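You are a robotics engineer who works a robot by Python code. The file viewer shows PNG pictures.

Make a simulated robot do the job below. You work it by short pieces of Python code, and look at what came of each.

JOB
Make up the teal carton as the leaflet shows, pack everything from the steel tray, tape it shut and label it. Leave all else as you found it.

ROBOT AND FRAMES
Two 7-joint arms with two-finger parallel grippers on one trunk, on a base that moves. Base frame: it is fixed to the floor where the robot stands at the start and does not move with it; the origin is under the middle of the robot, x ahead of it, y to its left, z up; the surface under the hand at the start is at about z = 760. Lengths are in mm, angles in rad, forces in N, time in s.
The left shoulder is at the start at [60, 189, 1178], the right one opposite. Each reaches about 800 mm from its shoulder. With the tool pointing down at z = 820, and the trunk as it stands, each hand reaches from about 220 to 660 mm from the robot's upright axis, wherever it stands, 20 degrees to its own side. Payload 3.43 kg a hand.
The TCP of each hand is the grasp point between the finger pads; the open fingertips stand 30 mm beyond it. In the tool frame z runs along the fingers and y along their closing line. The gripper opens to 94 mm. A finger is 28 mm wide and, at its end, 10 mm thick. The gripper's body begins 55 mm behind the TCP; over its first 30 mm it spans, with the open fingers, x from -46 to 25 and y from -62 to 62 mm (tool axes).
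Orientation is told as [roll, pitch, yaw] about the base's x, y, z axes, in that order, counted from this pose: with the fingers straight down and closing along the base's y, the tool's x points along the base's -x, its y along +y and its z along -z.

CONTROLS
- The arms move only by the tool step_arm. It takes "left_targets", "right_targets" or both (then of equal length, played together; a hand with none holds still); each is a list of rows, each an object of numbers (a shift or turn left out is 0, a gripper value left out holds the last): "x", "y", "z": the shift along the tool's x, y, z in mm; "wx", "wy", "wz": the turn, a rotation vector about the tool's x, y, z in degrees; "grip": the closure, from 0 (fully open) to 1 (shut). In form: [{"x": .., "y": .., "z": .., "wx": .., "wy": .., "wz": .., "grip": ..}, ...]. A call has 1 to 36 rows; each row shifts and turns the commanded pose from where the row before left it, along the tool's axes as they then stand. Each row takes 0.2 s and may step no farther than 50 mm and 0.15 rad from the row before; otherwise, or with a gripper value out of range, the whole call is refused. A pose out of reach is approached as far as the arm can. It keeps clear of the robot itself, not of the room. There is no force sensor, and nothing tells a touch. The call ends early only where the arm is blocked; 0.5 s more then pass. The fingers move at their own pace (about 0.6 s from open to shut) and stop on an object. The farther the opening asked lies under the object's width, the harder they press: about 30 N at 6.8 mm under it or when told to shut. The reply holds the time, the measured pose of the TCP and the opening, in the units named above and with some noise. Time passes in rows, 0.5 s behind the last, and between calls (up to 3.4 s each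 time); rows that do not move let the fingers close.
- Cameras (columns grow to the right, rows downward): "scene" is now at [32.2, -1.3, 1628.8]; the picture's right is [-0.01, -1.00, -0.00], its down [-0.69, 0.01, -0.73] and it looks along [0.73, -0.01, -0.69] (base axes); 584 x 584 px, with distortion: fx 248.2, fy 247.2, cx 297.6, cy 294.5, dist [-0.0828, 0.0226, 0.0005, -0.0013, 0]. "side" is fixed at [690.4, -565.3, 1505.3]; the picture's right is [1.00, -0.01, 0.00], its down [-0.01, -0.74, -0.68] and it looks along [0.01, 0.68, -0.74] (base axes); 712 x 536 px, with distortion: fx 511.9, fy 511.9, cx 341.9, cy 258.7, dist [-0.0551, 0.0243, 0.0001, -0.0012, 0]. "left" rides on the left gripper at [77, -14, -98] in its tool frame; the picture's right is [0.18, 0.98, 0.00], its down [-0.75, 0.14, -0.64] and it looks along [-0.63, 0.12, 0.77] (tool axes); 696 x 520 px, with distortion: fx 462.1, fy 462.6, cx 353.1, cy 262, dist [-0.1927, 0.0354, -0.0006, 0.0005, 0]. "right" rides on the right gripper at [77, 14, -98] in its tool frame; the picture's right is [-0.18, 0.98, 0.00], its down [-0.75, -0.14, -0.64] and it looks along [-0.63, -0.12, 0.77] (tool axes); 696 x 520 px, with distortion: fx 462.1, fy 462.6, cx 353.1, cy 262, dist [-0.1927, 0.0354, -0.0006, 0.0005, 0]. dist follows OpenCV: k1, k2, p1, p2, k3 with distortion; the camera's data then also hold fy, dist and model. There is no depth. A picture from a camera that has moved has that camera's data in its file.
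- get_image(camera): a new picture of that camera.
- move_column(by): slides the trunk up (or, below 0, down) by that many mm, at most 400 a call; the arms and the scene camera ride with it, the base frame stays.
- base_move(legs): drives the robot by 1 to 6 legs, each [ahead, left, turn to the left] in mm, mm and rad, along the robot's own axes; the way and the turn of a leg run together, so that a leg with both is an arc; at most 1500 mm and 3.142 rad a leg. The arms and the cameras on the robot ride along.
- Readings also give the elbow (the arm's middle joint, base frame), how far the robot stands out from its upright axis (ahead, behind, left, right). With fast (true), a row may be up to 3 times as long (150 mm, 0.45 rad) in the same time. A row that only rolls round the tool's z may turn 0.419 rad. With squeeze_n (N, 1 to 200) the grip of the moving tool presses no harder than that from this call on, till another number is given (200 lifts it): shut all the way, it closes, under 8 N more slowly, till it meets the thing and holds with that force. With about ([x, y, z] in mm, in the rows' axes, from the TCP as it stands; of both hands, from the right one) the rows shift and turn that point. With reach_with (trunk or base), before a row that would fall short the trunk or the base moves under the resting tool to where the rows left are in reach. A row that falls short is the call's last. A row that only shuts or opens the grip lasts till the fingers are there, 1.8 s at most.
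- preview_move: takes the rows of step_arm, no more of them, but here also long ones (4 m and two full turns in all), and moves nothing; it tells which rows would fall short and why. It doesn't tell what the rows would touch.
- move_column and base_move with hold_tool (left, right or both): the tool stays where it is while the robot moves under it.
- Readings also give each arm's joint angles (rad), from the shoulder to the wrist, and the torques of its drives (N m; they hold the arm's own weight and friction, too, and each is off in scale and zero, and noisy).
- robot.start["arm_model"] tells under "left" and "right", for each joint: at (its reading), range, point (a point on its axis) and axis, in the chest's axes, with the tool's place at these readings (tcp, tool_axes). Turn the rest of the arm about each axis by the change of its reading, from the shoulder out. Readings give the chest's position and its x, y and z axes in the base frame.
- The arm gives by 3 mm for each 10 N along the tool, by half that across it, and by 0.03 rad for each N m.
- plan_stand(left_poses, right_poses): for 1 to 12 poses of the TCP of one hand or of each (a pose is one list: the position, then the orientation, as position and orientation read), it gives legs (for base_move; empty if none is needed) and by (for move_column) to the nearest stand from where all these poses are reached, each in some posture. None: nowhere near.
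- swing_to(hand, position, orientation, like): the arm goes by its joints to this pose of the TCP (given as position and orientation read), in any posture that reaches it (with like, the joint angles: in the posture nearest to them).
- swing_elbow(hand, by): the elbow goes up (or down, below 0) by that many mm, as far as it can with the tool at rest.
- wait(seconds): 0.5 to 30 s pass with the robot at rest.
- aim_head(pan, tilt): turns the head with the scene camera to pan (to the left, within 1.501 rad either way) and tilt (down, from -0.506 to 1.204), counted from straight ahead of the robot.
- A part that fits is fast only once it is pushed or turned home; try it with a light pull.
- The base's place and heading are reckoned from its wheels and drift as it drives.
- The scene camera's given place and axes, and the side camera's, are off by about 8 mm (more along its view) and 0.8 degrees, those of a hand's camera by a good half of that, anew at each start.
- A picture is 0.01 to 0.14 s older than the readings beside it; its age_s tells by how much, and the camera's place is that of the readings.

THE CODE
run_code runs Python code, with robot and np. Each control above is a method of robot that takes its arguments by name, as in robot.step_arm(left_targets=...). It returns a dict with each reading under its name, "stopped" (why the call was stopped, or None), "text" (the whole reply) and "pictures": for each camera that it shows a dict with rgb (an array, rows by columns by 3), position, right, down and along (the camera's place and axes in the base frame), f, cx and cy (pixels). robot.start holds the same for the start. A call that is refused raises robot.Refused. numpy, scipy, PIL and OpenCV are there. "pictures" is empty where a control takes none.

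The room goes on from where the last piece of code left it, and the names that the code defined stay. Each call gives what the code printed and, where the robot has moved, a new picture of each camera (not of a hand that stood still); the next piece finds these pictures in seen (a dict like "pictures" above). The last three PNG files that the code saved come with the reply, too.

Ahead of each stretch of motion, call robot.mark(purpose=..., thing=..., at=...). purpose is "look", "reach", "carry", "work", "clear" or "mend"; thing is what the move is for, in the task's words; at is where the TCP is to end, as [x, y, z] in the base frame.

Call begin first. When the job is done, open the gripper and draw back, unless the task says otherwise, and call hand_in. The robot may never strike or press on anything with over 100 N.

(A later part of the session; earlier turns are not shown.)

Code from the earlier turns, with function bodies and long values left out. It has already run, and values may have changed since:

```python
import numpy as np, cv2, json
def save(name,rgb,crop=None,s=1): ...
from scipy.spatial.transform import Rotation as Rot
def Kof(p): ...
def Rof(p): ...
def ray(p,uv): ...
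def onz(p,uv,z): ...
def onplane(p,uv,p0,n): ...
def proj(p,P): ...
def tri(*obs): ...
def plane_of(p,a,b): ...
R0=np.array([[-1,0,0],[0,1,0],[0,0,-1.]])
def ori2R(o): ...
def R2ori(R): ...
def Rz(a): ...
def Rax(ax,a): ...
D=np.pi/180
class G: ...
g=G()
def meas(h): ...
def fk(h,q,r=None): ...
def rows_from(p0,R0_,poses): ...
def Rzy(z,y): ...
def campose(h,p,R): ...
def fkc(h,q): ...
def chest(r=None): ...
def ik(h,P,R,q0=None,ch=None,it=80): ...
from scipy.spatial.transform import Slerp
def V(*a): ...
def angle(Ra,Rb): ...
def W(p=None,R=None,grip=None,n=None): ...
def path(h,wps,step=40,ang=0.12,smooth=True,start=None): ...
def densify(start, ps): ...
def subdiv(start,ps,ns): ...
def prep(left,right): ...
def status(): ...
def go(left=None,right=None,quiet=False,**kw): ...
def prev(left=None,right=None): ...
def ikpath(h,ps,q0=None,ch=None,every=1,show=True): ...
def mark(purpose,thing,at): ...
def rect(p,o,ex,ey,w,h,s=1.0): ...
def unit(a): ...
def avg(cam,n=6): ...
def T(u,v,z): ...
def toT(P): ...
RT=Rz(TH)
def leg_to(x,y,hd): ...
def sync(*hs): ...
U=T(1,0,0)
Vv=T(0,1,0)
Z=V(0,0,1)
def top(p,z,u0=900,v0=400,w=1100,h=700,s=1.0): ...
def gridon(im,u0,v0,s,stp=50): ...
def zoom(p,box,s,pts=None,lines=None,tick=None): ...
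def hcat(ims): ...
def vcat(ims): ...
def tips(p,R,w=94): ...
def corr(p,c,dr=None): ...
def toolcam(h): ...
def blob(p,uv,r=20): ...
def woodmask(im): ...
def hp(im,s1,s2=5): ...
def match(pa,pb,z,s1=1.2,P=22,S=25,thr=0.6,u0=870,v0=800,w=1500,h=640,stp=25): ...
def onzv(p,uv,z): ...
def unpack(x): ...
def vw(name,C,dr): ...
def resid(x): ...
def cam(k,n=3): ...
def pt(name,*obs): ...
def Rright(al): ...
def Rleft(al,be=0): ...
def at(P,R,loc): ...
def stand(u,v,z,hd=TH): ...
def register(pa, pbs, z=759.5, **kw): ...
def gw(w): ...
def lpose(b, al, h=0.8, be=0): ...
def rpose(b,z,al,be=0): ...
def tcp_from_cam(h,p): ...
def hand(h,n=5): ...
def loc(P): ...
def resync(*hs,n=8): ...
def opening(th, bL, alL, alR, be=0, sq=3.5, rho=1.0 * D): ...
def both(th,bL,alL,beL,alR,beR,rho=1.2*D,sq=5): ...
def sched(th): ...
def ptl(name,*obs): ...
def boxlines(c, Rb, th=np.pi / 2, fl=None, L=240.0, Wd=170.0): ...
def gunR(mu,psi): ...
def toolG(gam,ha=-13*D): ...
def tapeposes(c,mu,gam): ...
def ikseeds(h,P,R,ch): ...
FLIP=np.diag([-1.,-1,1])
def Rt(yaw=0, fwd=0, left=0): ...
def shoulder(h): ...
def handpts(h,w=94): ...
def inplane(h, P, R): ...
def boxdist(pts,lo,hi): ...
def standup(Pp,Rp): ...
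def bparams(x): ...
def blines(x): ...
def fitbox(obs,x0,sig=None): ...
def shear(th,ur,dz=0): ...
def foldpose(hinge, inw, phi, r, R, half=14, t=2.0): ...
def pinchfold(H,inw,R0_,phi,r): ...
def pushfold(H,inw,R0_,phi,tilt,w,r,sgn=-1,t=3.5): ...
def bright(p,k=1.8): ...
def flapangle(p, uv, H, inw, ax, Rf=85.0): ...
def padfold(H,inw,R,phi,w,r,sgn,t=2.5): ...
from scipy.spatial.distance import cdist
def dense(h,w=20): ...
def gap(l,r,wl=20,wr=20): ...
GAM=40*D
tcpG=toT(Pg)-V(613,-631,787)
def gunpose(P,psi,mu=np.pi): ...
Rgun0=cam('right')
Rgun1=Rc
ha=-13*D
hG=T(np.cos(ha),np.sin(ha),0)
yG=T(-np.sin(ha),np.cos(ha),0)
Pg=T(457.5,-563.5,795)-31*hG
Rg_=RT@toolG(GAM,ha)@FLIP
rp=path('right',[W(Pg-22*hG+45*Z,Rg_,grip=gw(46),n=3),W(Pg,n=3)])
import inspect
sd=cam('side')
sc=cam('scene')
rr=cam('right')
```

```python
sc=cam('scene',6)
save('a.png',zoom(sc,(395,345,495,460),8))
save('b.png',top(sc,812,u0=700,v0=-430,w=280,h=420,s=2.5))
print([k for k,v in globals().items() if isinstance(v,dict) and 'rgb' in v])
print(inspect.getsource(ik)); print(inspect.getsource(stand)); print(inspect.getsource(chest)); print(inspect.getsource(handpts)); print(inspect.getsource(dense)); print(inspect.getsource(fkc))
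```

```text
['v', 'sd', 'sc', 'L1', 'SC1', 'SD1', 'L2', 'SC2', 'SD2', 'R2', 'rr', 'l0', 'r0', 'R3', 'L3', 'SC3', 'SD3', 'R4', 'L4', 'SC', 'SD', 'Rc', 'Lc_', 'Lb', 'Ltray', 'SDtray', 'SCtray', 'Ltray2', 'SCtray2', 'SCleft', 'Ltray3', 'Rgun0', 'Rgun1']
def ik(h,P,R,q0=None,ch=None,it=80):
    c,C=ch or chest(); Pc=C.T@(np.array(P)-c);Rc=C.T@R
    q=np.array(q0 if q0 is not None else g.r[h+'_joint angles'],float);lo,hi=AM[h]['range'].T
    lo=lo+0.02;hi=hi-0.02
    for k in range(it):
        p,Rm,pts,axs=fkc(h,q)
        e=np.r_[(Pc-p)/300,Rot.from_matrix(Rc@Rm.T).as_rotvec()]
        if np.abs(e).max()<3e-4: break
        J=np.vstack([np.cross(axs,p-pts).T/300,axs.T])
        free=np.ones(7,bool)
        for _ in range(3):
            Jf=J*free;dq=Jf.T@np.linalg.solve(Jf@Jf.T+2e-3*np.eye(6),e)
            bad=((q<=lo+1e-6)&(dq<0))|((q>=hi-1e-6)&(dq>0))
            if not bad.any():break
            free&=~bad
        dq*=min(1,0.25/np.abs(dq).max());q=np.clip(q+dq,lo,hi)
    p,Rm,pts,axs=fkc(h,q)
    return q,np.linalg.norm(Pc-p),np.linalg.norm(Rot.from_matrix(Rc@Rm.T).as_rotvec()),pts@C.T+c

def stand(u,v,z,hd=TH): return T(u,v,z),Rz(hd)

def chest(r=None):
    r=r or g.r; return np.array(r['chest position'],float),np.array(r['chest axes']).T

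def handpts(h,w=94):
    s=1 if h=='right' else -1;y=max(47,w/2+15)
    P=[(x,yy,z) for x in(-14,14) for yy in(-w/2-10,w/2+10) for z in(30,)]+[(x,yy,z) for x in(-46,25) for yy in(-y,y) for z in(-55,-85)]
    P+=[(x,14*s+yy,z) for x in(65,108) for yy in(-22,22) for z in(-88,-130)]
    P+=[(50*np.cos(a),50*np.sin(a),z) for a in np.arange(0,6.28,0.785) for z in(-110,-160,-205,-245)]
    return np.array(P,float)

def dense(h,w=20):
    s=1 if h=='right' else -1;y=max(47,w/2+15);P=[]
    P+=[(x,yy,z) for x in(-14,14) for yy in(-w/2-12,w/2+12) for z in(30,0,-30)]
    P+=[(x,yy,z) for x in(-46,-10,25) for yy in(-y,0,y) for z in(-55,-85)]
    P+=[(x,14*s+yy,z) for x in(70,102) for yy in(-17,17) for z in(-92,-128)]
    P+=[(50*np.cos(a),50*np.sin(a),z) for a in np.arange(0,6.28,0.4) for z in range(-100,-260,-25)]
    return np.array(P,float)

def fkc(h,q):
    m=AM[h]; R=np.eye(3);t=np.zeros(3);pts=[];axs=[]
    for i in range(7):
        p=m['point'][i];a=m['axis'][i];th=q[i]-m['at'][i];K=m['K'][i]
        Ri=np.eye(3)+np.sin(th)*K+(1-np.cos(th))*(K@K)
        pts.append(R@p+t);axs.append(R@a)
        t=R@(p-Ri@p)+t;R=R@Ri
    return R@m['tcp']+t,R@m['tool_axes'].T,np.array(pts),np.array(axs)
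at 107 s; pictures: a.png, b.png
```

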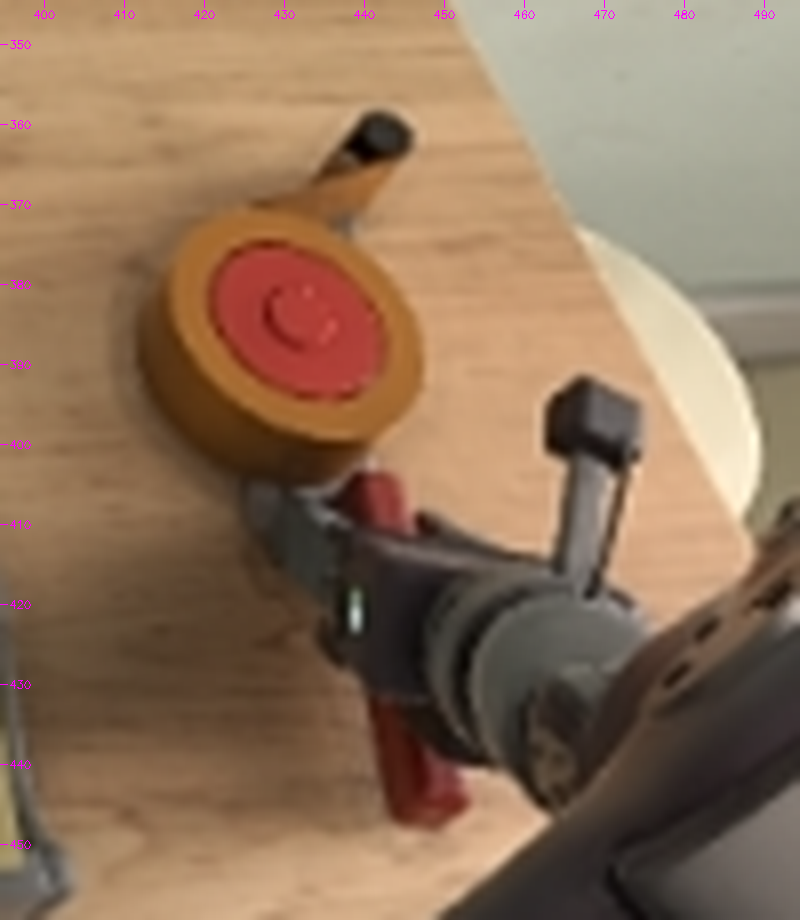

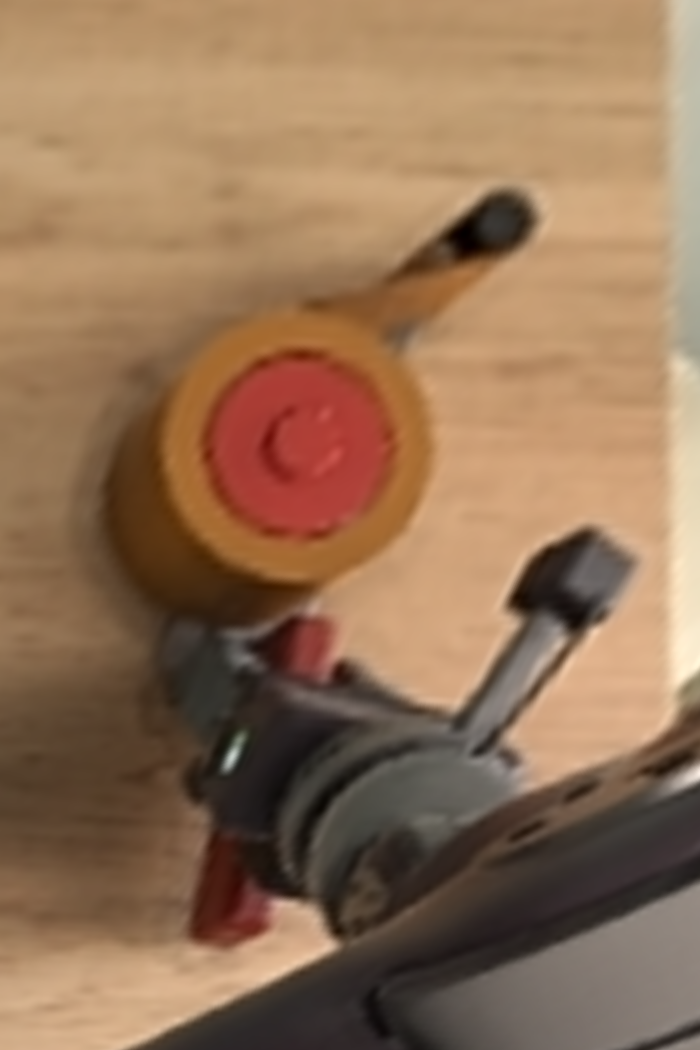

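```python
save('a.png',Rgun0['rgb'],s=1.5); save('b.png',Rgun1['rgb'],s=1.5)
```

```text
at 107 s; pictures: a.png, b.png
```

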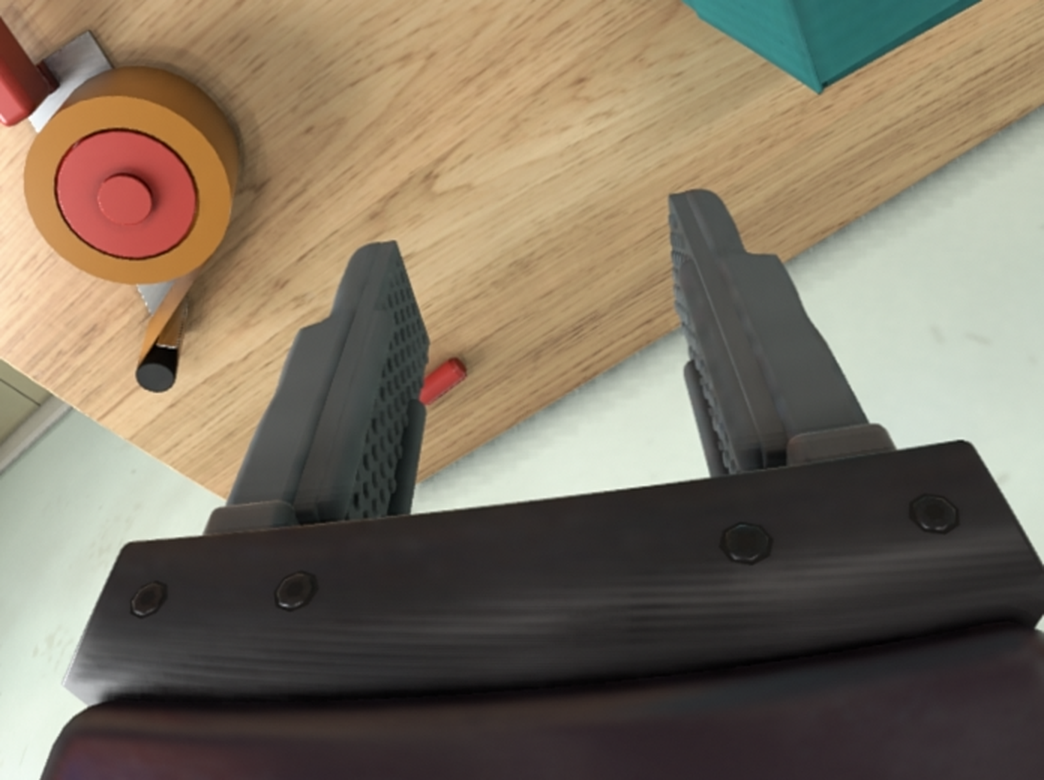

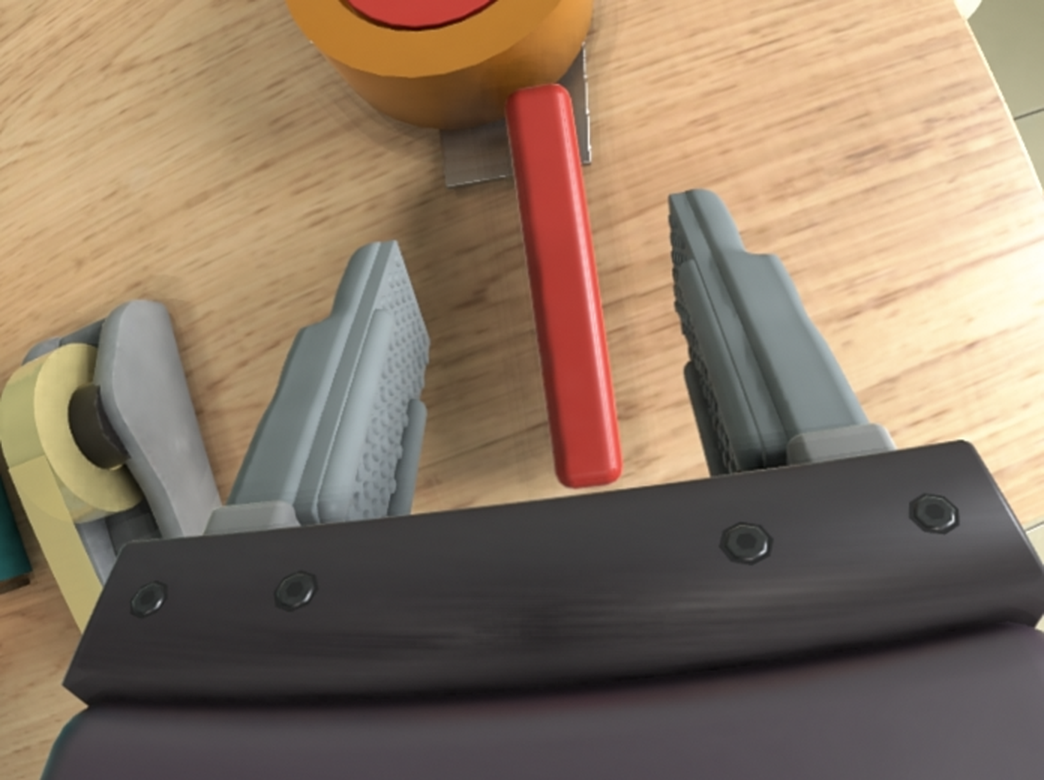

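```python
save('a.png',zoom(Rgun0,(60,160,170,280),8))
save('b.png',top(Rgun0,812,u0=660,v0=-470,w=200,h=260,s=4))
print(FLIP, R0)
```

```text
[[-1.  0.  0.]
 [ 0. -1.  0.]
 [ 0.  0.  1.]] [[-1.  0.  0.]
 [ 0.  1.  0.]
 [ 0.  0. -1.]]
at 107 s; pictures: a.png, b.png
```

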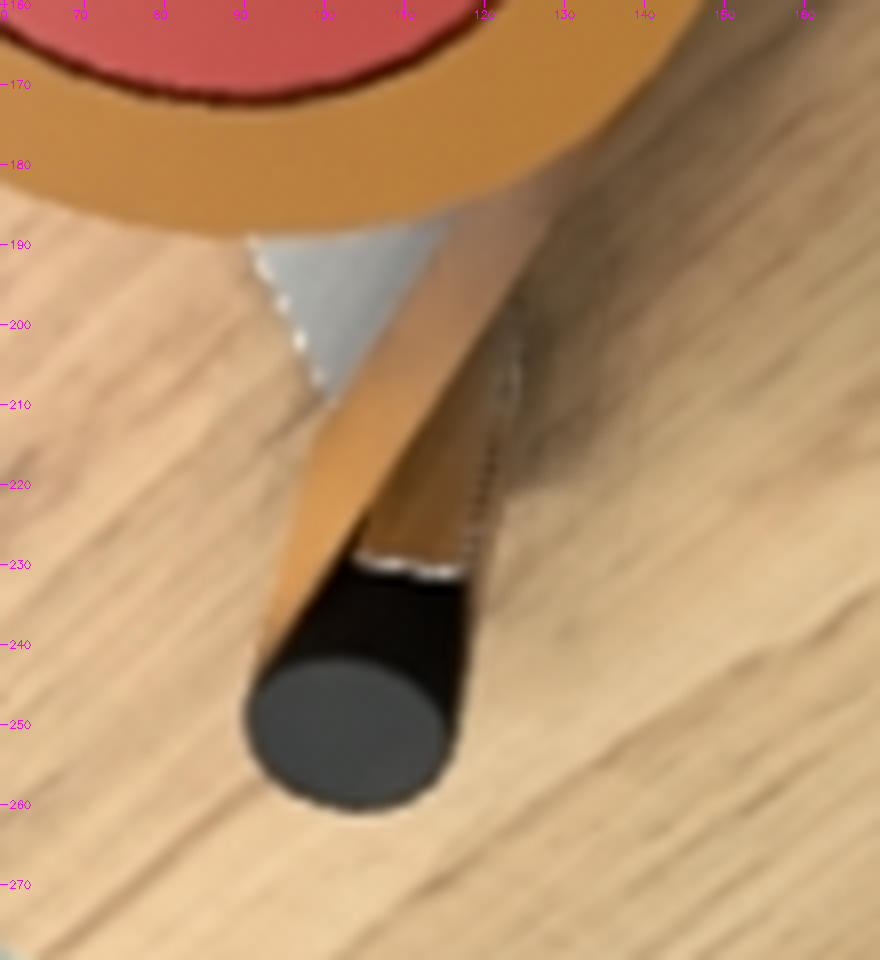

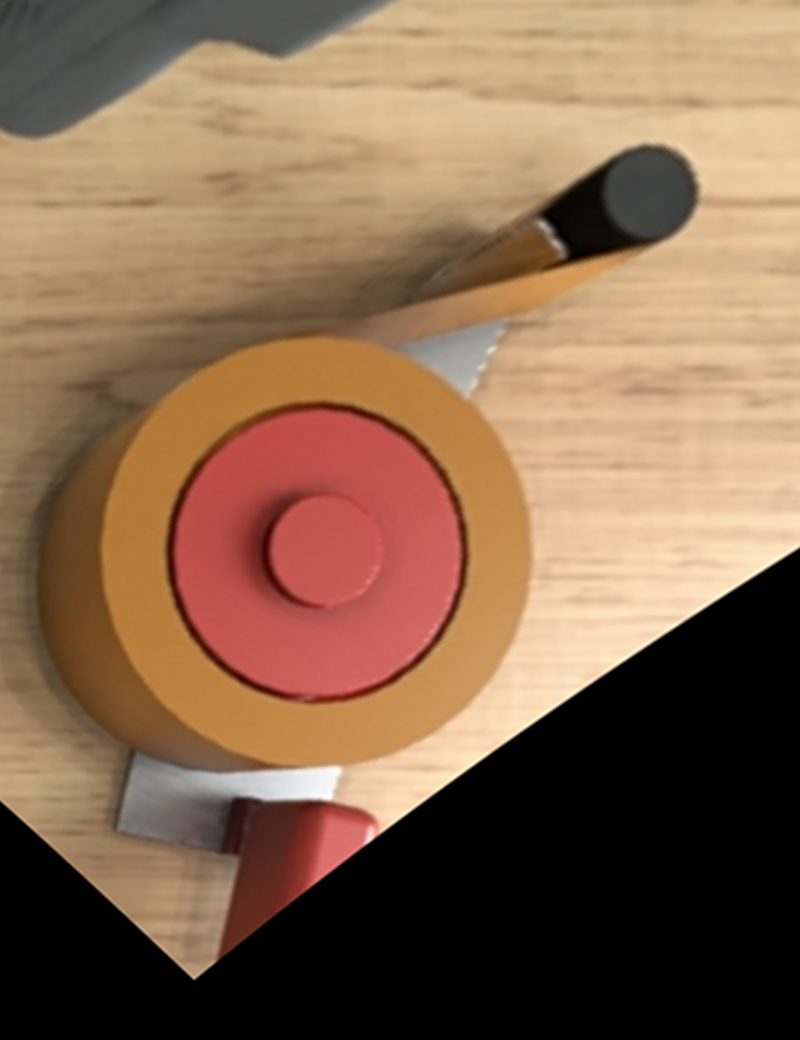

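```python
pm,Rm=g.cmd['right']
tcpG=toT(pm)-V(611,-630,787.5); print(tcpG)
# gun points in the gun frame (origin roller centre)
def gunpts():
    P=[]
    for a in np.arange(0,6.28,0.4):
        for z in(-27,26):
            P.append((12*np.cos(a),12*np.sin(a),z)); P.append((-90.5+54*np.cos(a),83+54*np.sin(a),z))
    for z in(-27,26): P.append((-7,29,z))
    for s in np.linspace(0,1,6):
        for z in(-15,15): P.append((-153.5-126*s,66.5+29*s,z))
    P.append((-90.5,83,36))
    return np.array(P,float)
GP=gunpts()
def gunframe(P,R):
    Rg=R@(toolG(GAM,ha)@FLIP).T; return P-Rg@tcpG,Rg
def gunworld(P,R):
    o,Rg=gunframe(P,R); return GP@Rg.T+o
print(toT(gunframe(pm,Rm)[0]))
Pa,Ra=gunpose(T(640,-176,897),-20*D)
print(toT(Pa),angle(Rm,Ra)/D, RT.T@Ra[:,2])
P1=pm+Z*45
S=Slerp([0,1],Rot.from_matrix([Rm,Ra]))
Pmid=T(560,-440,1040)
ps=path('right',[W(P1,Rm,n=3),W(T(520,-470,1000),S(0.45).as_matrix(),n=8),W(Pa+U*25+Z*25-Vv*70,S(0.92).as_matrix(),n=8),W(Pa,Ra,n=4)])
out=ikpath('right',ps,every=2)
L=meas('left')
for x in ps:
    G=np.array([toT(p) for p in gunworld(x[0],x[1])])
    d=np.maximum(np.maximum(V(365,-262,760)-G,G-V(605,-91,952)),0)
    print(toT(x[0]).round(),'roller',toT(gunframe(x[0],x[1])[0]).round(),'zmin',G[:,2].min().round(),'umax',G[:,0].max().round(),'box',np.linalg.norm(d,axis=1).min().round(),'gap',round(gap(L,x,40,20)),'gunL',cdist(gunworld(x[0],x[1]),L[0]+dense('left',40)@L[1].T).min().round())
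```

```text
[-183.71   73.47    7.5 ]
[ 611.  -630.   787.5]
[ 646.21 -183.5  1094.76] 109.20747972534416 [ 0.08  0.77 -0.64]
0 [ 550. -436.  809.] [ 1.05  0.51  1.46  0.92 -1.11 -0.55 -2.79] 0.0 0.0 elbow [ 348. -367. 1219.]
2 [ 550. -436.  840.] [ 1.05  0.38  1.46  1.03 -1.15 -0.54 -2.74] 0.0 0.0 elbow [ 343. -362. 1248.]
4 [ 557. -427.  877.] [ 0.98  0.34  1.18  1.31 -1.35 -0.41 -2.33] 0.0 0.0 elbow [ 361. -359. 1297.]
6 [ 574. -402.  920.] [ 0.87  0.47  0.69  1.65 -1.69 -0.33 -1.75] 0.0 0.0 elbow [ 389. -351. 1348.]
8 [ 597. -367.  962.] [ 0.76  0.65  0.17  1.88 -2.24 -0.4  -0.93] 0.0 0.0 elbow [ 407. -332. 1384.]
10 [ 618. -330. 1000.] [ 0.66  0.69  0.01  1.84 -2.56 -0.62 -0.35] 0.1 0.0 elbow [ 412. -310. 1396.]
12 [ 644. -278. 1038.] [ 0.56  0.74 -0.08  1.71 -2.63 -0.87  0.03] 0.0 0.0 elbow [ 422. -288. 1396.]
14 [ 676. -208. 1077.] [ 0.43  0.82 -0.15  1.53 -2.59 -1.11  0.36] 0.0 0.0 elbow [ 438. -261. 1386.]
16 [ 702. -137. 1107.] [ 0.33  0.92 -0.2   1.33 -2.49 -1.29  0.66] 0.0 0.0 elbow [ 458. -237. 1366.]
18 [ 713.  -83. 1120.] [ 0.26  1.   -0.22  1.22 -2.36 -1.37  0.88] 0.0 0.0 elbow [ 472. -221. 1347.]
20 [ 701.  -47. 1114.] [ 0.21  0.97 -0.2   1.3  -2.28 -1.31  0.91] 0.0 0.0 elbow [ 469. -206. 1352.]
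22 [ 671.  -21. 1095.] [ 0.17  0.9  -0.14  1.47 -2.18 -1.21  0.84] 0.0 0.0 elbow [ 460. -196. 1364.]
[ 427. -557.  809.] roller [ 611. -630.  801.] zmin 774.0 umax 623.0 box 231.0 gap 263 gunL 320.0
[ 427. -557.  824.] roller [ 611. -630.  816.] zmin 789.0 umax 623.0 box 231.0 gap 261 gunL 315.0
[ 427. -557.  840.] roller [ 611. -630.  832.] zmin 806.0 umax 623.0 box 231.0 gap 260 gunL 309.0
[ 430. -555.  858.] roller [ 608. -636.  835.] zmin 807.0 umax 622.0 box 231.0 gap 260 gunL 308.0
[ 436. -549.  877.] roller [ 609. -638.  838.] zmin 810.0 umax 623.0 box 228.0 gap 257 gunL 306.0
[ 447. -540.  898.] roller [ 612. -635.  843.] zmin 814.0 umax 627.0 box 222.0 gap 252 gunL 298.0
[ 459. -529.  920.] roller [ 616. -627.  849.] zmin 819.0 umax 632.0 box 213.0 gap 244 gunL 276.0
[ 474. -516.  941.] roller [ 621. -616.  854.] zmin 825.0 umax 638.0 box 202.0 gap 231 gunL 251.0
[ 490. -501.  962.] roller [ 626. -602.  860.] zmin 831.0 umax 644.0 box 189.0 gap 219 gunL 229.0
[ 505. -486.  982.] roller [ 631. -585.  865.] zmin 837.0 umax 649.0 box 175.0 gap 208 gunL 208.0
[ 520. -470. 1000.] roller [ 634. -566.  870.] zmin 842.0 umax 658.0 box 162.0 gap 203 gunL 190.0
[ 537. -451. 1018.] roller [ 638. -542.  874.] zmin 847.0 umax 671.0 box 147.0 gap 202 gunL 173.0
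[ 558. -426. 1038.] roller [ 645. -511.  882.] zmin 856.0 umax 689.0 box 134.0 gap 204 gunL 160.0
[ 581. -397. 1058.] roller [ 655. -473.  891.] zmin 867.0 umax 708.0 box 126.0 gap 196 gunL 158.0
[ 605. -365. 1077.] roller [ 665. -432.  901.] zmin 878.0 umax 728.0 box 112.0 gap 187 gunL 170.0
[ 628. -334. 1094.] roller [ 675. -389.  910.] zmin 889.0 umax 745.0 box 89.0 gap 187 gunL 192.0
[ 647. -303. 1107.] roller [ 681. -346.  917.] zmin 898.0 umax 760.0 box 76.0 gap 195 gunL 214.0
[ 663. -276. 1116.] roller [ 684. -304.  922.] zmin 905.0 umax 770.0 box 66.0 gap 205 gunL 219.0
[ 671. -253. 1120.] roller [ 680. -267.  922.] zmin 908.0 umax 774.0 box 61.0 gap 213 gunL 222.0
[ 673. -234. 1118.] roller [ 678. -243.  921.] zmin 907.0 umax 773.0 box 59.0 gap 211 gunL 223.0
[ 668. -216. 1114.] roller [ 670. -219.  916.] zmin 903.0 umax 767.0 box 52.0 gap 202 gunL 218.0
[ 659. -199. 1106.] roller [ 657. -197.  908.] zmin 895.0 umax 756.0 box 39.0 gap 187 gunL 208.0
[ 646. -183. 1095.] roller [ 640. -176.  897.] zmin 885.0 umax 741.0 box 23.0 gap 168 gunL 197.0
at 107 s; pictures: none, as the robot has not moved
```

```python
for uv in [(437,226),(437,229),(236,228),(400,224),(400,218)]:
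    print(uv,[toT(onplane(sc,uv,T(u,0,0),U)).round() for u in (648,680,720)])
ps=path('right',[W(P1,Rm,n=3),W(T(520,-470,990),S(0.45).as_matrix(),n=8),W(Pa+U*12+Z*0-Vv*75,S(0.92).as_matrix(),n=7),W(Pa,Ra,n=3)])
out=ikpath('right',ps,every=4)
for x,o in zip(ps,out):
    G=np.array([toT(p) for p in gunworld(x[0],x[1])]);H=np.array([toT(p) for p in x[0]+dense('right',20)@x[1].T])
    d=np.maximum(np.maximum(V(365,-262,760)-G,G-V(605,-91,952)),0)
    print(toT(x[0]).round(),'roller',toT(gunframe(x[0],x[1])[0]).round(),'box',np.linalg.norm(d,axis=1).min().round(),'hand zmax',H[:,2].max().round(),'wrist',toT(o[3][5]).round())
save('a.png',zoom(sd,(110,190,340,410),4.5,lines=[[T(365,-262,950),T(605,-262,950),T(605,-91,950),T(365,-91,950),T(365,-262,950)],[T(365,-176,950),T(605,-176,950)]]))
ll=cam('left'); save('b.png',zoom(ll,(0,0,696,520),1.5,lines=[[T(365,-176,950),T(605,-176,950)]]))
```

```text
(437, 226) [array([ 648., -414., 1343.]), array([ 680., -435., 1326.]), array([ 720., -462., 1306.])]
(437, 229) [array([ 648., -417., 1335.]), array([ 680., -438., 1318.]), array([ 720., -465., 1297.])]
(236, 228) [array([ 648.,   53., 1339.]), array([ 680.,   61., 1323.]), array([ 720.,   71., 1302.])]
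(400, 224) [array([ 648., -323., 1347.]), array([ 680., -338., 1331.]), array([ 720., -357., 1311.])]
(400, 218) [array([ 648., -319., 1361.]), array([ 680., -334., 1346.]), array([ 720., -353., 1328.])]
0 [ 550. -436.  809.] [ 1.05  0.5   1.46  0.92 -1.11 -0.55 -2.79] 0.0 0.0 elbow [ 348. -367. 1220.]
4 [ 557. -427.  876.] [ 0.98  0.35  1.18  1.3  -1.35 -0.41 -2.33] 0.0 0.0 elbow [ 361. -360. 1296.]
8 [ 596. -368.  954.] [ 0.76  0.66  0.19  1.87 -2.21 -0.39 -0.97] 0.0 0.0 elbow [ 410. -335. 1378.]
12 [ 645. -274. 1028.] [ 0.55  0.77 -0.08  1.7  -2.61 -0.88  0.04] 0.0 0.0 elbow [ 428. -289. 1389.]
16 [ 698. -122. 1091.] [ 0.31  0.95 -0.19  1.35 -2.43 -1.28  0.69] 0.0 0.0 elbow [ 465. -235. 1358.]
20 [ 671.  -21. 1095.] [ 0.17  0.9  -0.15  1.48 -2.18 -1.21  0.84] 0.0 0.0 elbow [ 460. -196. 1364.]
[ 427. -557.  809.] roller [ 611. -630.  802.] box 231.0 hand zmax 1033.0 wrist [ 299. -527.  966.]
[ 427. -557.  824.] roller [ 611. -630.  817.] box 231.0 hand zmax 1048.0 wrist [ 299. -527.  981.]
[ 427. -557.  840.] roller [ 611. -630.  832.] box 231.0 hand zmax 1064.0 wrist [ 299. -527.  997.]
[ 430. -555.  857.] roller [ 608. -637.  834.] box 231.0 hand zmax 1089.0 wrist [ 311. -531. 1023.]
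[ 436. -549.  876.] roller [ 609. -638.  837.] box 228.0 hand zmax 1114.0 wrist [ 328. -532. 1049.]
[ 447. -541.  895.] roller [ 612. -635.  840.] box 222.0 hand zmax 1138.0 wrist [ 348. -532. 1075.]
[ 459. -530.  915.] roller [ 616. -628.  844.] box 213.0 hand zmax 1162.0 wrist [ 371. -530. 1100.]
[ 474. -517.  935.] roller [ 621. -617.  848.] box 203.0 hand zmax 1185.0 wrist [ 395. -526. 1124.]
[ 489. -502.  954.] roller [ 626. -603.  852.] box 190.0 hand zmax 1206.0 wrist [ 420. -522. 1146.]
[ 505. -486.  973.] roller [ 631. -586.  856.] box 176.0 hand zmax 1225.0 wrist [ 445. -518. 1166.]
[ 520. -470.  990.] roller [ 634. -566.  860.] box 161.0 hand zmax 1243.0 wrist [ 468. -513. 1184.]
[ 537. -449. 1008.] roller [ 636. -540.  862.] box 145.0 hand zmax 1260.0 wrist [ 495. -507. 1200.]
[ 559. -422. 1028.] roller [ 643. -505.  868.] box 128.0 hand zmax 1277.0 wrist [ 525. -495. 1216.]
[ 584. -390. 1047.] roller [ 652. -462.  876.] box 115.0 hand zmax 1293.0 wrist [ 556. -478. 1231.]
[ 608. -355. 1066.] roller [ 661. -416.  885.] box 96.0 hand zmax 1306.0 wrist [ 585. -458. 1242.]
[ 630. -320. 1081.] roller [ 668. -367.  892.] box 68.0 hand zmax 1314.0 wrist [ 611. -437. 1248.]
[ 648. -287. 1091.] roller [ 670. -318.  897.] box 55.0 hand zmax 1315.0 wrist [ 631. -418. 1248.]
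[ 658. -258. 1095.] roller [ 667. -272.  897.] box 48.0 hand zmax 1307.0 wrist [ 643. -402. 1241.]
[ 660. -233. 1095.] roller [ 664. -239.  897.] box 46.0 hand zmax 1302.0 wrist [ 645. -381. 1236.]
[ 656. -208. 1095.] roller [ 654. -207.  897.] box 37.0 hand zmax 1298.0 wrist [ 640. -360. 1231.]
[ 646. -183. 1095.] roller [ 640. -176.  897.] box 23.0 hand zmax 1293.0 wrist [ 630. -341. 1226.]
at 107 s; pictures: a.png, b.png
```

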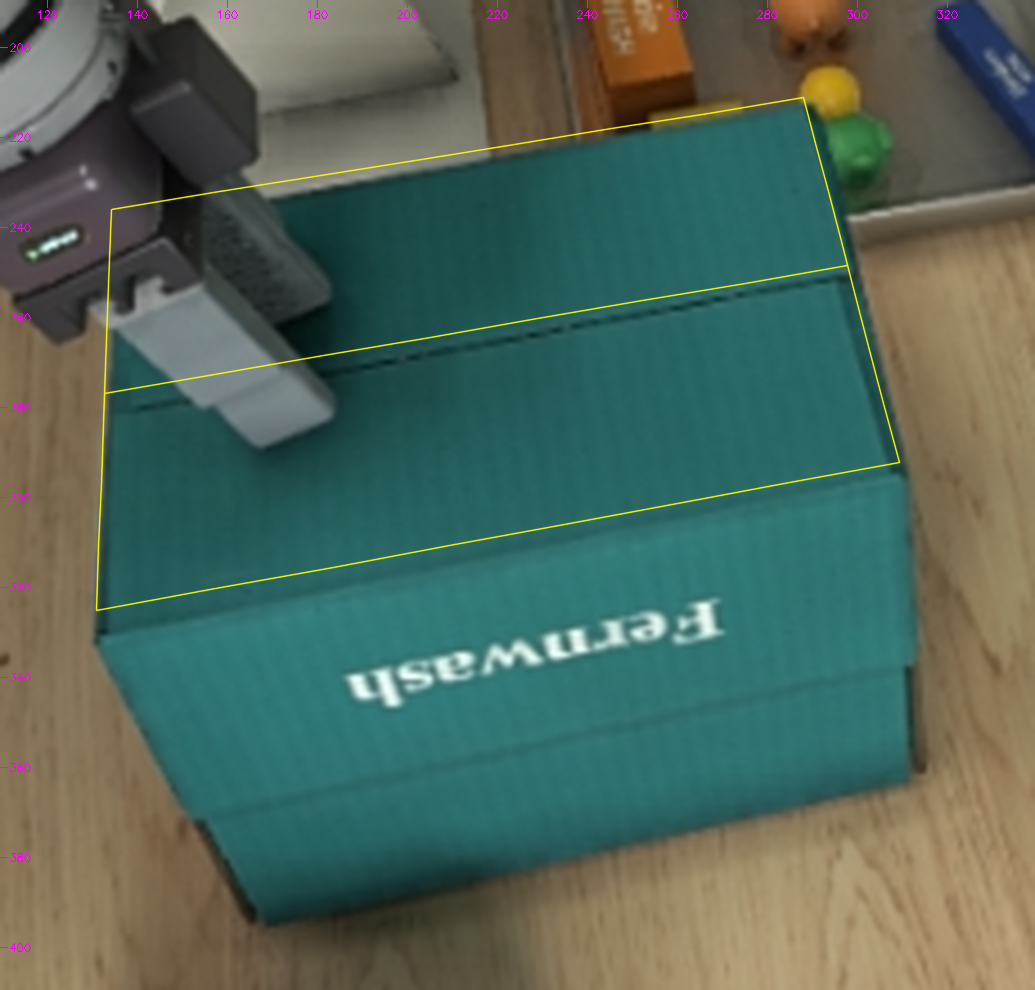

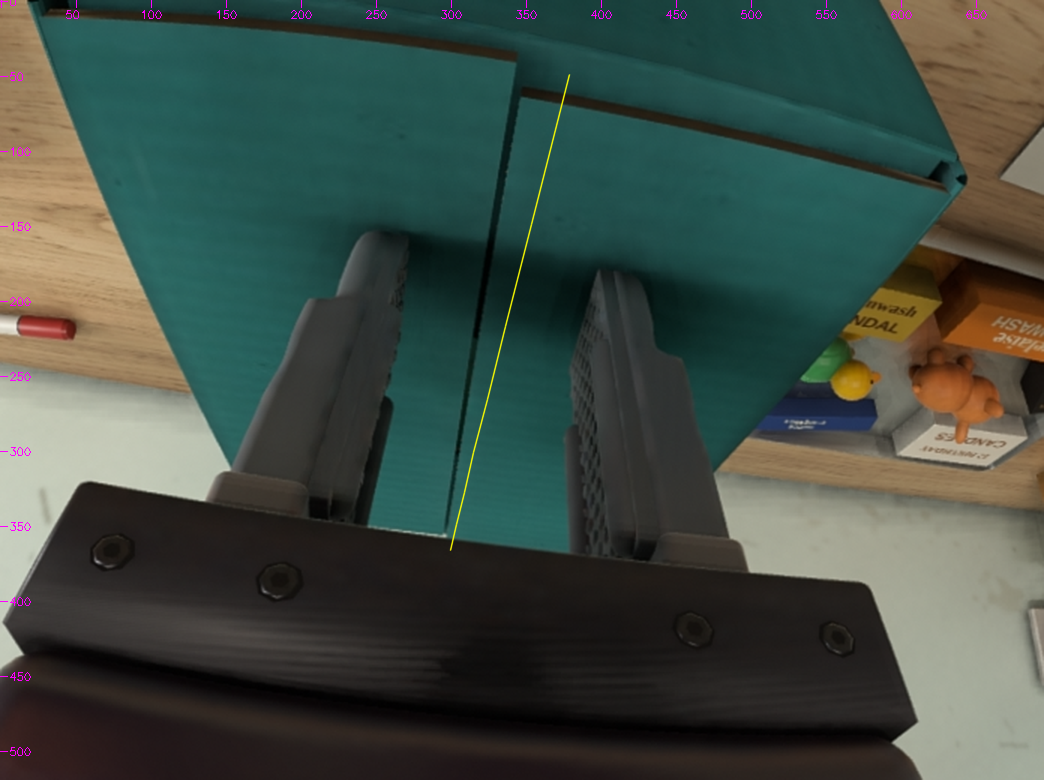

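```python
Rgun2=rr
Pg_act,Rg_act=pm.copy(),Rm.copy()
mark('reach','tape gun',pm)
go(right=[(pm,Rm,1.0)])
Rgun3=cam('right')
mark('carry','tape gun',pm+Z*50)
go(right=path('right',[W(pm+Z*12,Rm,n=1),W(pm+Z*50,Rm,n=2)]))
Rgun4=cam('right')
save('a.png',hcat([Rgun3['rgb'],Rgun4['rgb']]))
```

```text
left [446.7 -72.7 980. ] ori [ 0.   -0.34  0.24] w 39.8 | err [ 1.9 -1.5  7.1] 0.005 q [-0.97  0.29  0.67  1.66 -0.71  0.43  1.61] tq [-0.49 -3.18 -2.43 -0.01  0.36 -0.19 -0.03]
right [ 550.6 -436.6  793.3] ori [-0.    0.7  -3.13] w 26.3 | err [ 1.1 -0.3 -1.7] 0.004 q [ 1.05  0.57  1.46  0.87 -1.09 -0.56 -2.81] tq [ -0.12 -11.68  -8.84  -3.07   0.27  -1.25   0.04]
t 108.3 base [95.1, -42.2, 0.241] chest [99.5, -47.1, 1173.8] stopped None
left [446.7 -72.7 980. ] ori [ 0.   -0.34  0.24] w 39.8 | err [ 1.9 -1.5  7.1] 0.003 q [-0.97  0.28  0.67  1.66 -0.7   0.43  1.61] tq [-0.42 -3.22 -2.43 -0.17  0.35 -0.26 -0.02]
right [ 550.8 -436.1  845.7] ori [-0.    0.69 -3.13] w 26.3 | err [1.3 0.2 0.7] 0.009 q [ 1.04  0.35  1.45  1.06 -1.16 -0.53 -2.73] tq [ -0.46 -11.35 -10.65  -3.64   0.35  -1.66   0.05]
t 109.4 base [95.1, -42.2, 0.241] chest [99.7, -47.1, 1173.8] stopped None
at 109 s; pictures: scene, right, side, a.png
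```

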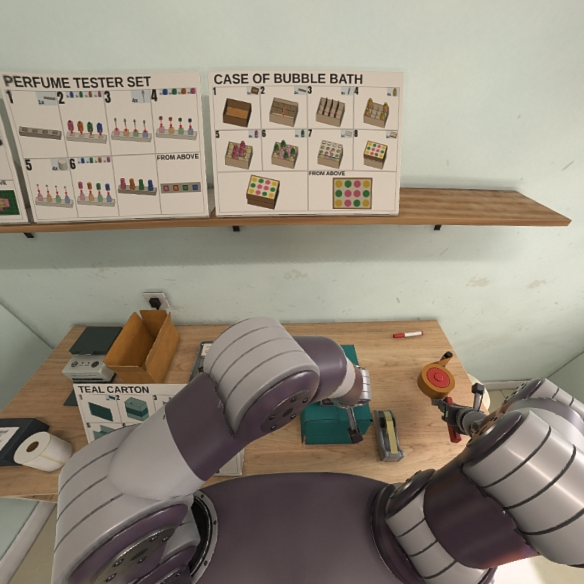

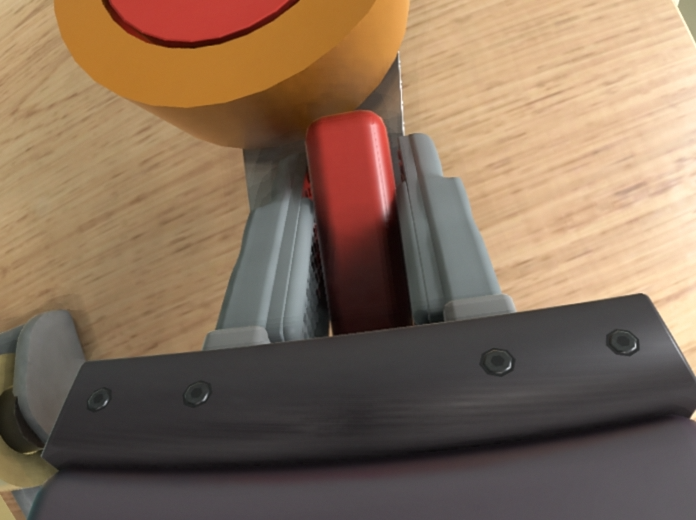

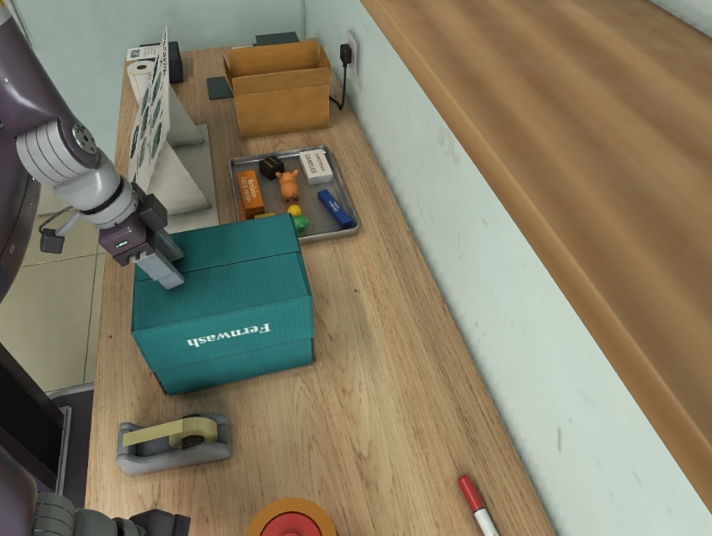

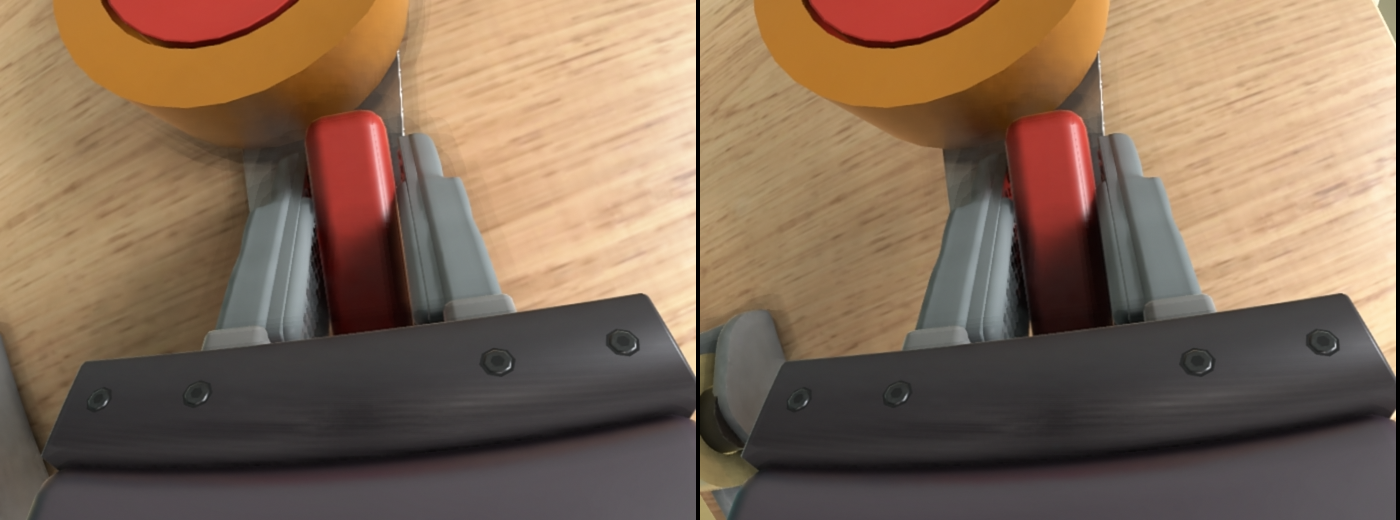

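```python
p,R=meas('right')
tp=lambda x,y,z:p+R@V(x,y,z)
lines=[[tp(14,s*13.15,-30),tp(14,s*13.15,30),tp(-14,s*13.15,30)] for s in(-1,1)]
save('a.png',zoom(Rgun4,(230,90,480,350),4,lines=lines))
sc=cam('scene',6);save('b.png',zoom(sc,(400,345,500,460),8))
```

```text
at 109 s; pictures: a.png, b.png
```

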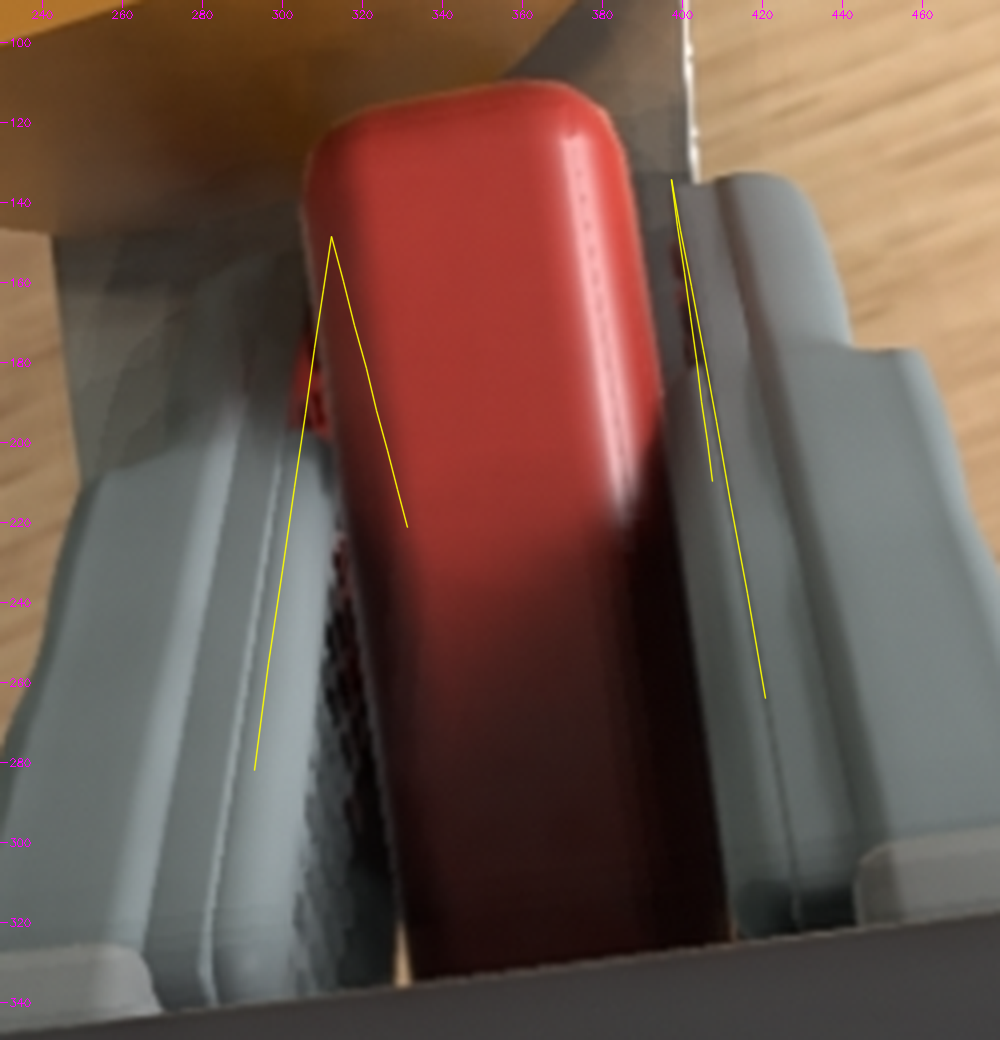

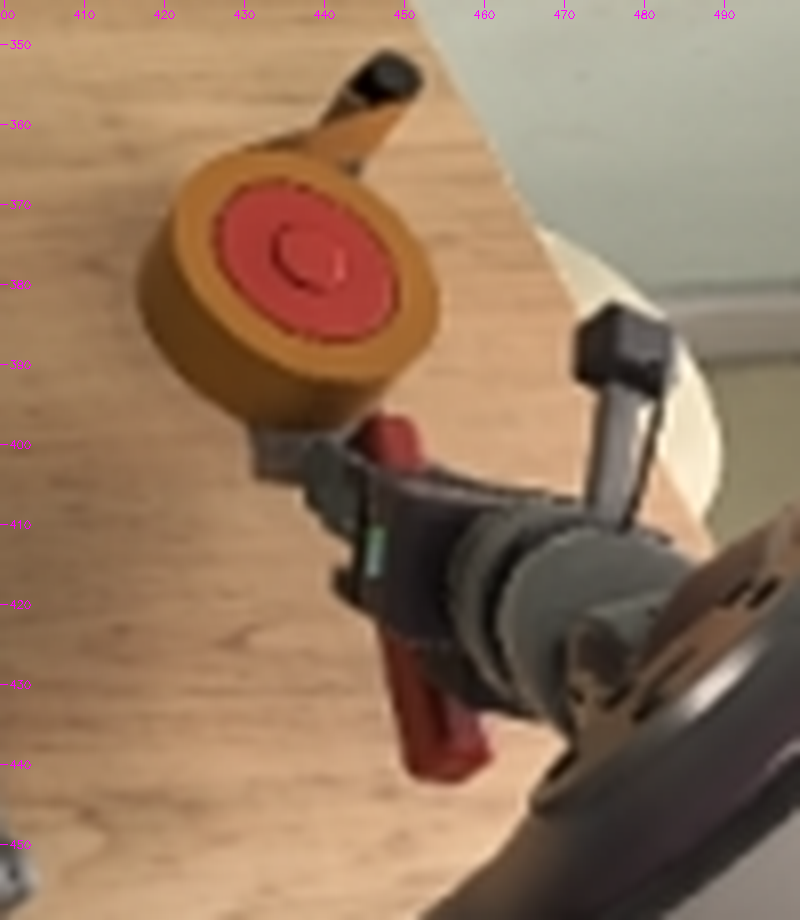

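```python
for p_,uv in[(sd,(296.5,250.8)),(sd,(139,280.5)),(ll,(345,55)),(ll,(297.5,355)),(sd,(309,295)),(sd,(288,213.5))]: print(toT(onz(p_,uv,948)).round(1))
Pa,Ra=gunpose(T(636,-179,895),-28*D)
S=Slerp([0,1],Rot.from_matrix([Rm,Ra]))
ps=path('right',[W(T(505,-485,975),S(0.42).as_matrix(),n=7),W(Pa+U*14-Vv*80,S(0.92).as_matrix(),n=7),W(Pa,Ra,n=4)])
out=ikpath('right',ps,every=4)
ok=True
for x,o in zip(ps,out):
    G=np.array([toT(p) for p in gunworld(x[0],x[1])]);H=np.array([toT(p) for p in x[0]+dense('right',20)@x[1].T])
    d=np.linalg.norm(np.maximum(np.maximum(V(365,-265,760)-G,G-V(607,-91,952)),0),axis=1).min()
    gp=gap(meas('left'),x,40,26)
    print(toT(x[0]).round(),'roller',toT(gunframe(x[0],x[1])[0]).round(),'box',d.round(),'hand zmax',H[:,2].max().round(),'wrist',toT(o[3][5]).round(),round(gp))
    ok&=(d>12)and gp>60 and o[1]<2
prev(right=ps)
if ok:
    mark('carry','tape gun',Pa); go(right=ps)
```

```text
[ 602.5 -178.5  948. ]
[ 373.6 -183.4  948. ]
[ 369.9 -183.5  948. ]
[ 589.2 -178.5  948. ]
[ 603.9 -265.4  948. ]
[604.2 -94.3 948. ]
0 [ 557. -432.  864.] [ 1.01  0.34  1.31  1.18 -1.26 -0.47 -2.51] 0.1 0.0 elbow [ 353. -360. 1277.]
4 [ 590. -384.  939.] [ 0.82  0.58  0.42  1.75 -1.98 -0.39 -1.33] 0.0 0.0 elbow [ 402. -347. 1364.]
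8 [ 630. -291. 1016.] [ 0.62  0.69  0.04  1.75 -2.49 -0.78 -0.22] 0.0 0.0 elbow [ 418. -302. 1392.]
12 [ 672. -134. 1087.] [ 0.36  0.78 -0.07  1.55 -2.33 -1.14  0.44] 0.0 0.0 elbow [ 441. -244. 1386.]
16 [ 655.  -46. 1092.] [ 0.22  0.76 -0.04  1.63 -2.11 -1.11  0.56] 0.0 0.0 elbow [ 442. -210. 1386.]
17 [ 642.  -32. 1092.] [ 0.19  0.72 -0.02  1.68 -2.06 -1.09  0.55] 0.0 0.0 elbow [ 436. -204. 1392.]
[ 436. -555.  864.] roller [ 615. -636.  841.] box 228.0 hand zmax 1096.0 wrist [ 317. -532. 1030.] 261
[ 445. -549.  884.] roller [ 618. -637.  844.] box 224.0 hand zmax 1121.0 wrist [ 336. -535. 1056.] 259
[ 456. -540.  902.] roller [ 622. -632.  847.] box 217.0 hand zmax 1145.0 wrist [ 356. -536. 1081.] 258
[ 467. -529.  921.] roller [ 626. -624.  850.] box 208.0 hand zmax 1167.0 wrist [ 376. -535. 1105.] 246
[ 479. -515.  939.] roller [ 629. -612.  852.] box 197.0 hand zmax 1188.0 wrist [ 397. -533. 1126.] 234
[ 492. -501.  957.] roller [ 632. -596.  855.] box 184.0 hand zmax 1207.0 wrist [ 418. -530. 1146.] 221
[ 505. -485.  975.] roller [ 634. -578.  858.] box 170.0 hand zmax 1225.0 wrist [ 439. -527. 1165.] 210
[ 521. -464.  994.] roller [ 637. -552.  860.] box 151.0 hand zmax 1244.0 wrist [ 463. -521. 1183.] 202
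[ 541. -435. 1016.] roller [ 643. -515.  867.] box 129.0 hand zmax 1263.0 wrist [ 490. -507. 1201.] 196
[ 562. -400. 1038.] roller [ 651. -471.  876.] box 113.0 hand zmax 1281.0 wrist [ 518. -488. 1218.] 188
[ 584. -363. 1059.] roller [ 659. -422.  885.] box 97.0 hand zmax 1296.0 wrist [ 545. -466. 1232.] 169
[ 604. -327. 1076.] roller [ 665. -371.  893.] box 63.0 hand zmax 1306.0 wrist [ 568. -444. 1240.] 157
[ 619. -293. 1087.] roller [ 667. -323.  897.] box 42.0 hand zmax 1308.0 wrist [ 586. -425. 1241.] 155
[ 629. -266. 1092.] roller [ 663. -279.  897.] box 43.0 hand zmax 1301.0 wrist [ 596. -411. 1234.] 157
[ 632. -244. 1092.] roller [ 663. -252.  896.] box 43.0 hand zmax 1297.0 wrist [ 599. -392. 1230.] 155
[ 630. -223. 1092.] roller [ 658. -226.  896.] box 38.0 hand zmax 1294.0 wrist [ 597. -374. 1226.] 152
[ 624. -204. 1092.] roller [ 649. -201.  895.] box 30.0 hand zmax 1290.0 wrist [ 590. -358. 1223.] 145
[ 615. -186. 1092.] roller [ 636. -179.  895.] box 17.0 hand zmax 1286.0 wrist [ 580. -344. 1219.] 134
18 rows: every row is in reach
left [446.7 -72.5 980. ] ori [ 0.   -0.33  0.24] w 39.8 | err [ 1.9 -1.3  7.1] 0.001 q [-0.98  0.29  0.67  1.66 -0.7   0.43  1.6 ] tq [ 0.16 -3.07 -2.11 -0.09  0.23 -0.09 -0.02]
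right [ 644.6  -31.7 1089.5] ori [-0.4  -0.83  2.11] w 26.3 | err [ 3.1  0.1 -2.2] 0.005 q [ 0.19  0.69  0.04  1.65 -2.06 -1.09  0.55] tq [  0.56 -15.14 -11.69  -5.13   1.35  -1.12  -0.19]
t 113.5 base [95.1, -42.2, 0.241] chest [102.0, -45.2, 1174.8] stopped None
at 113 s; pictures: scene, right, side
```

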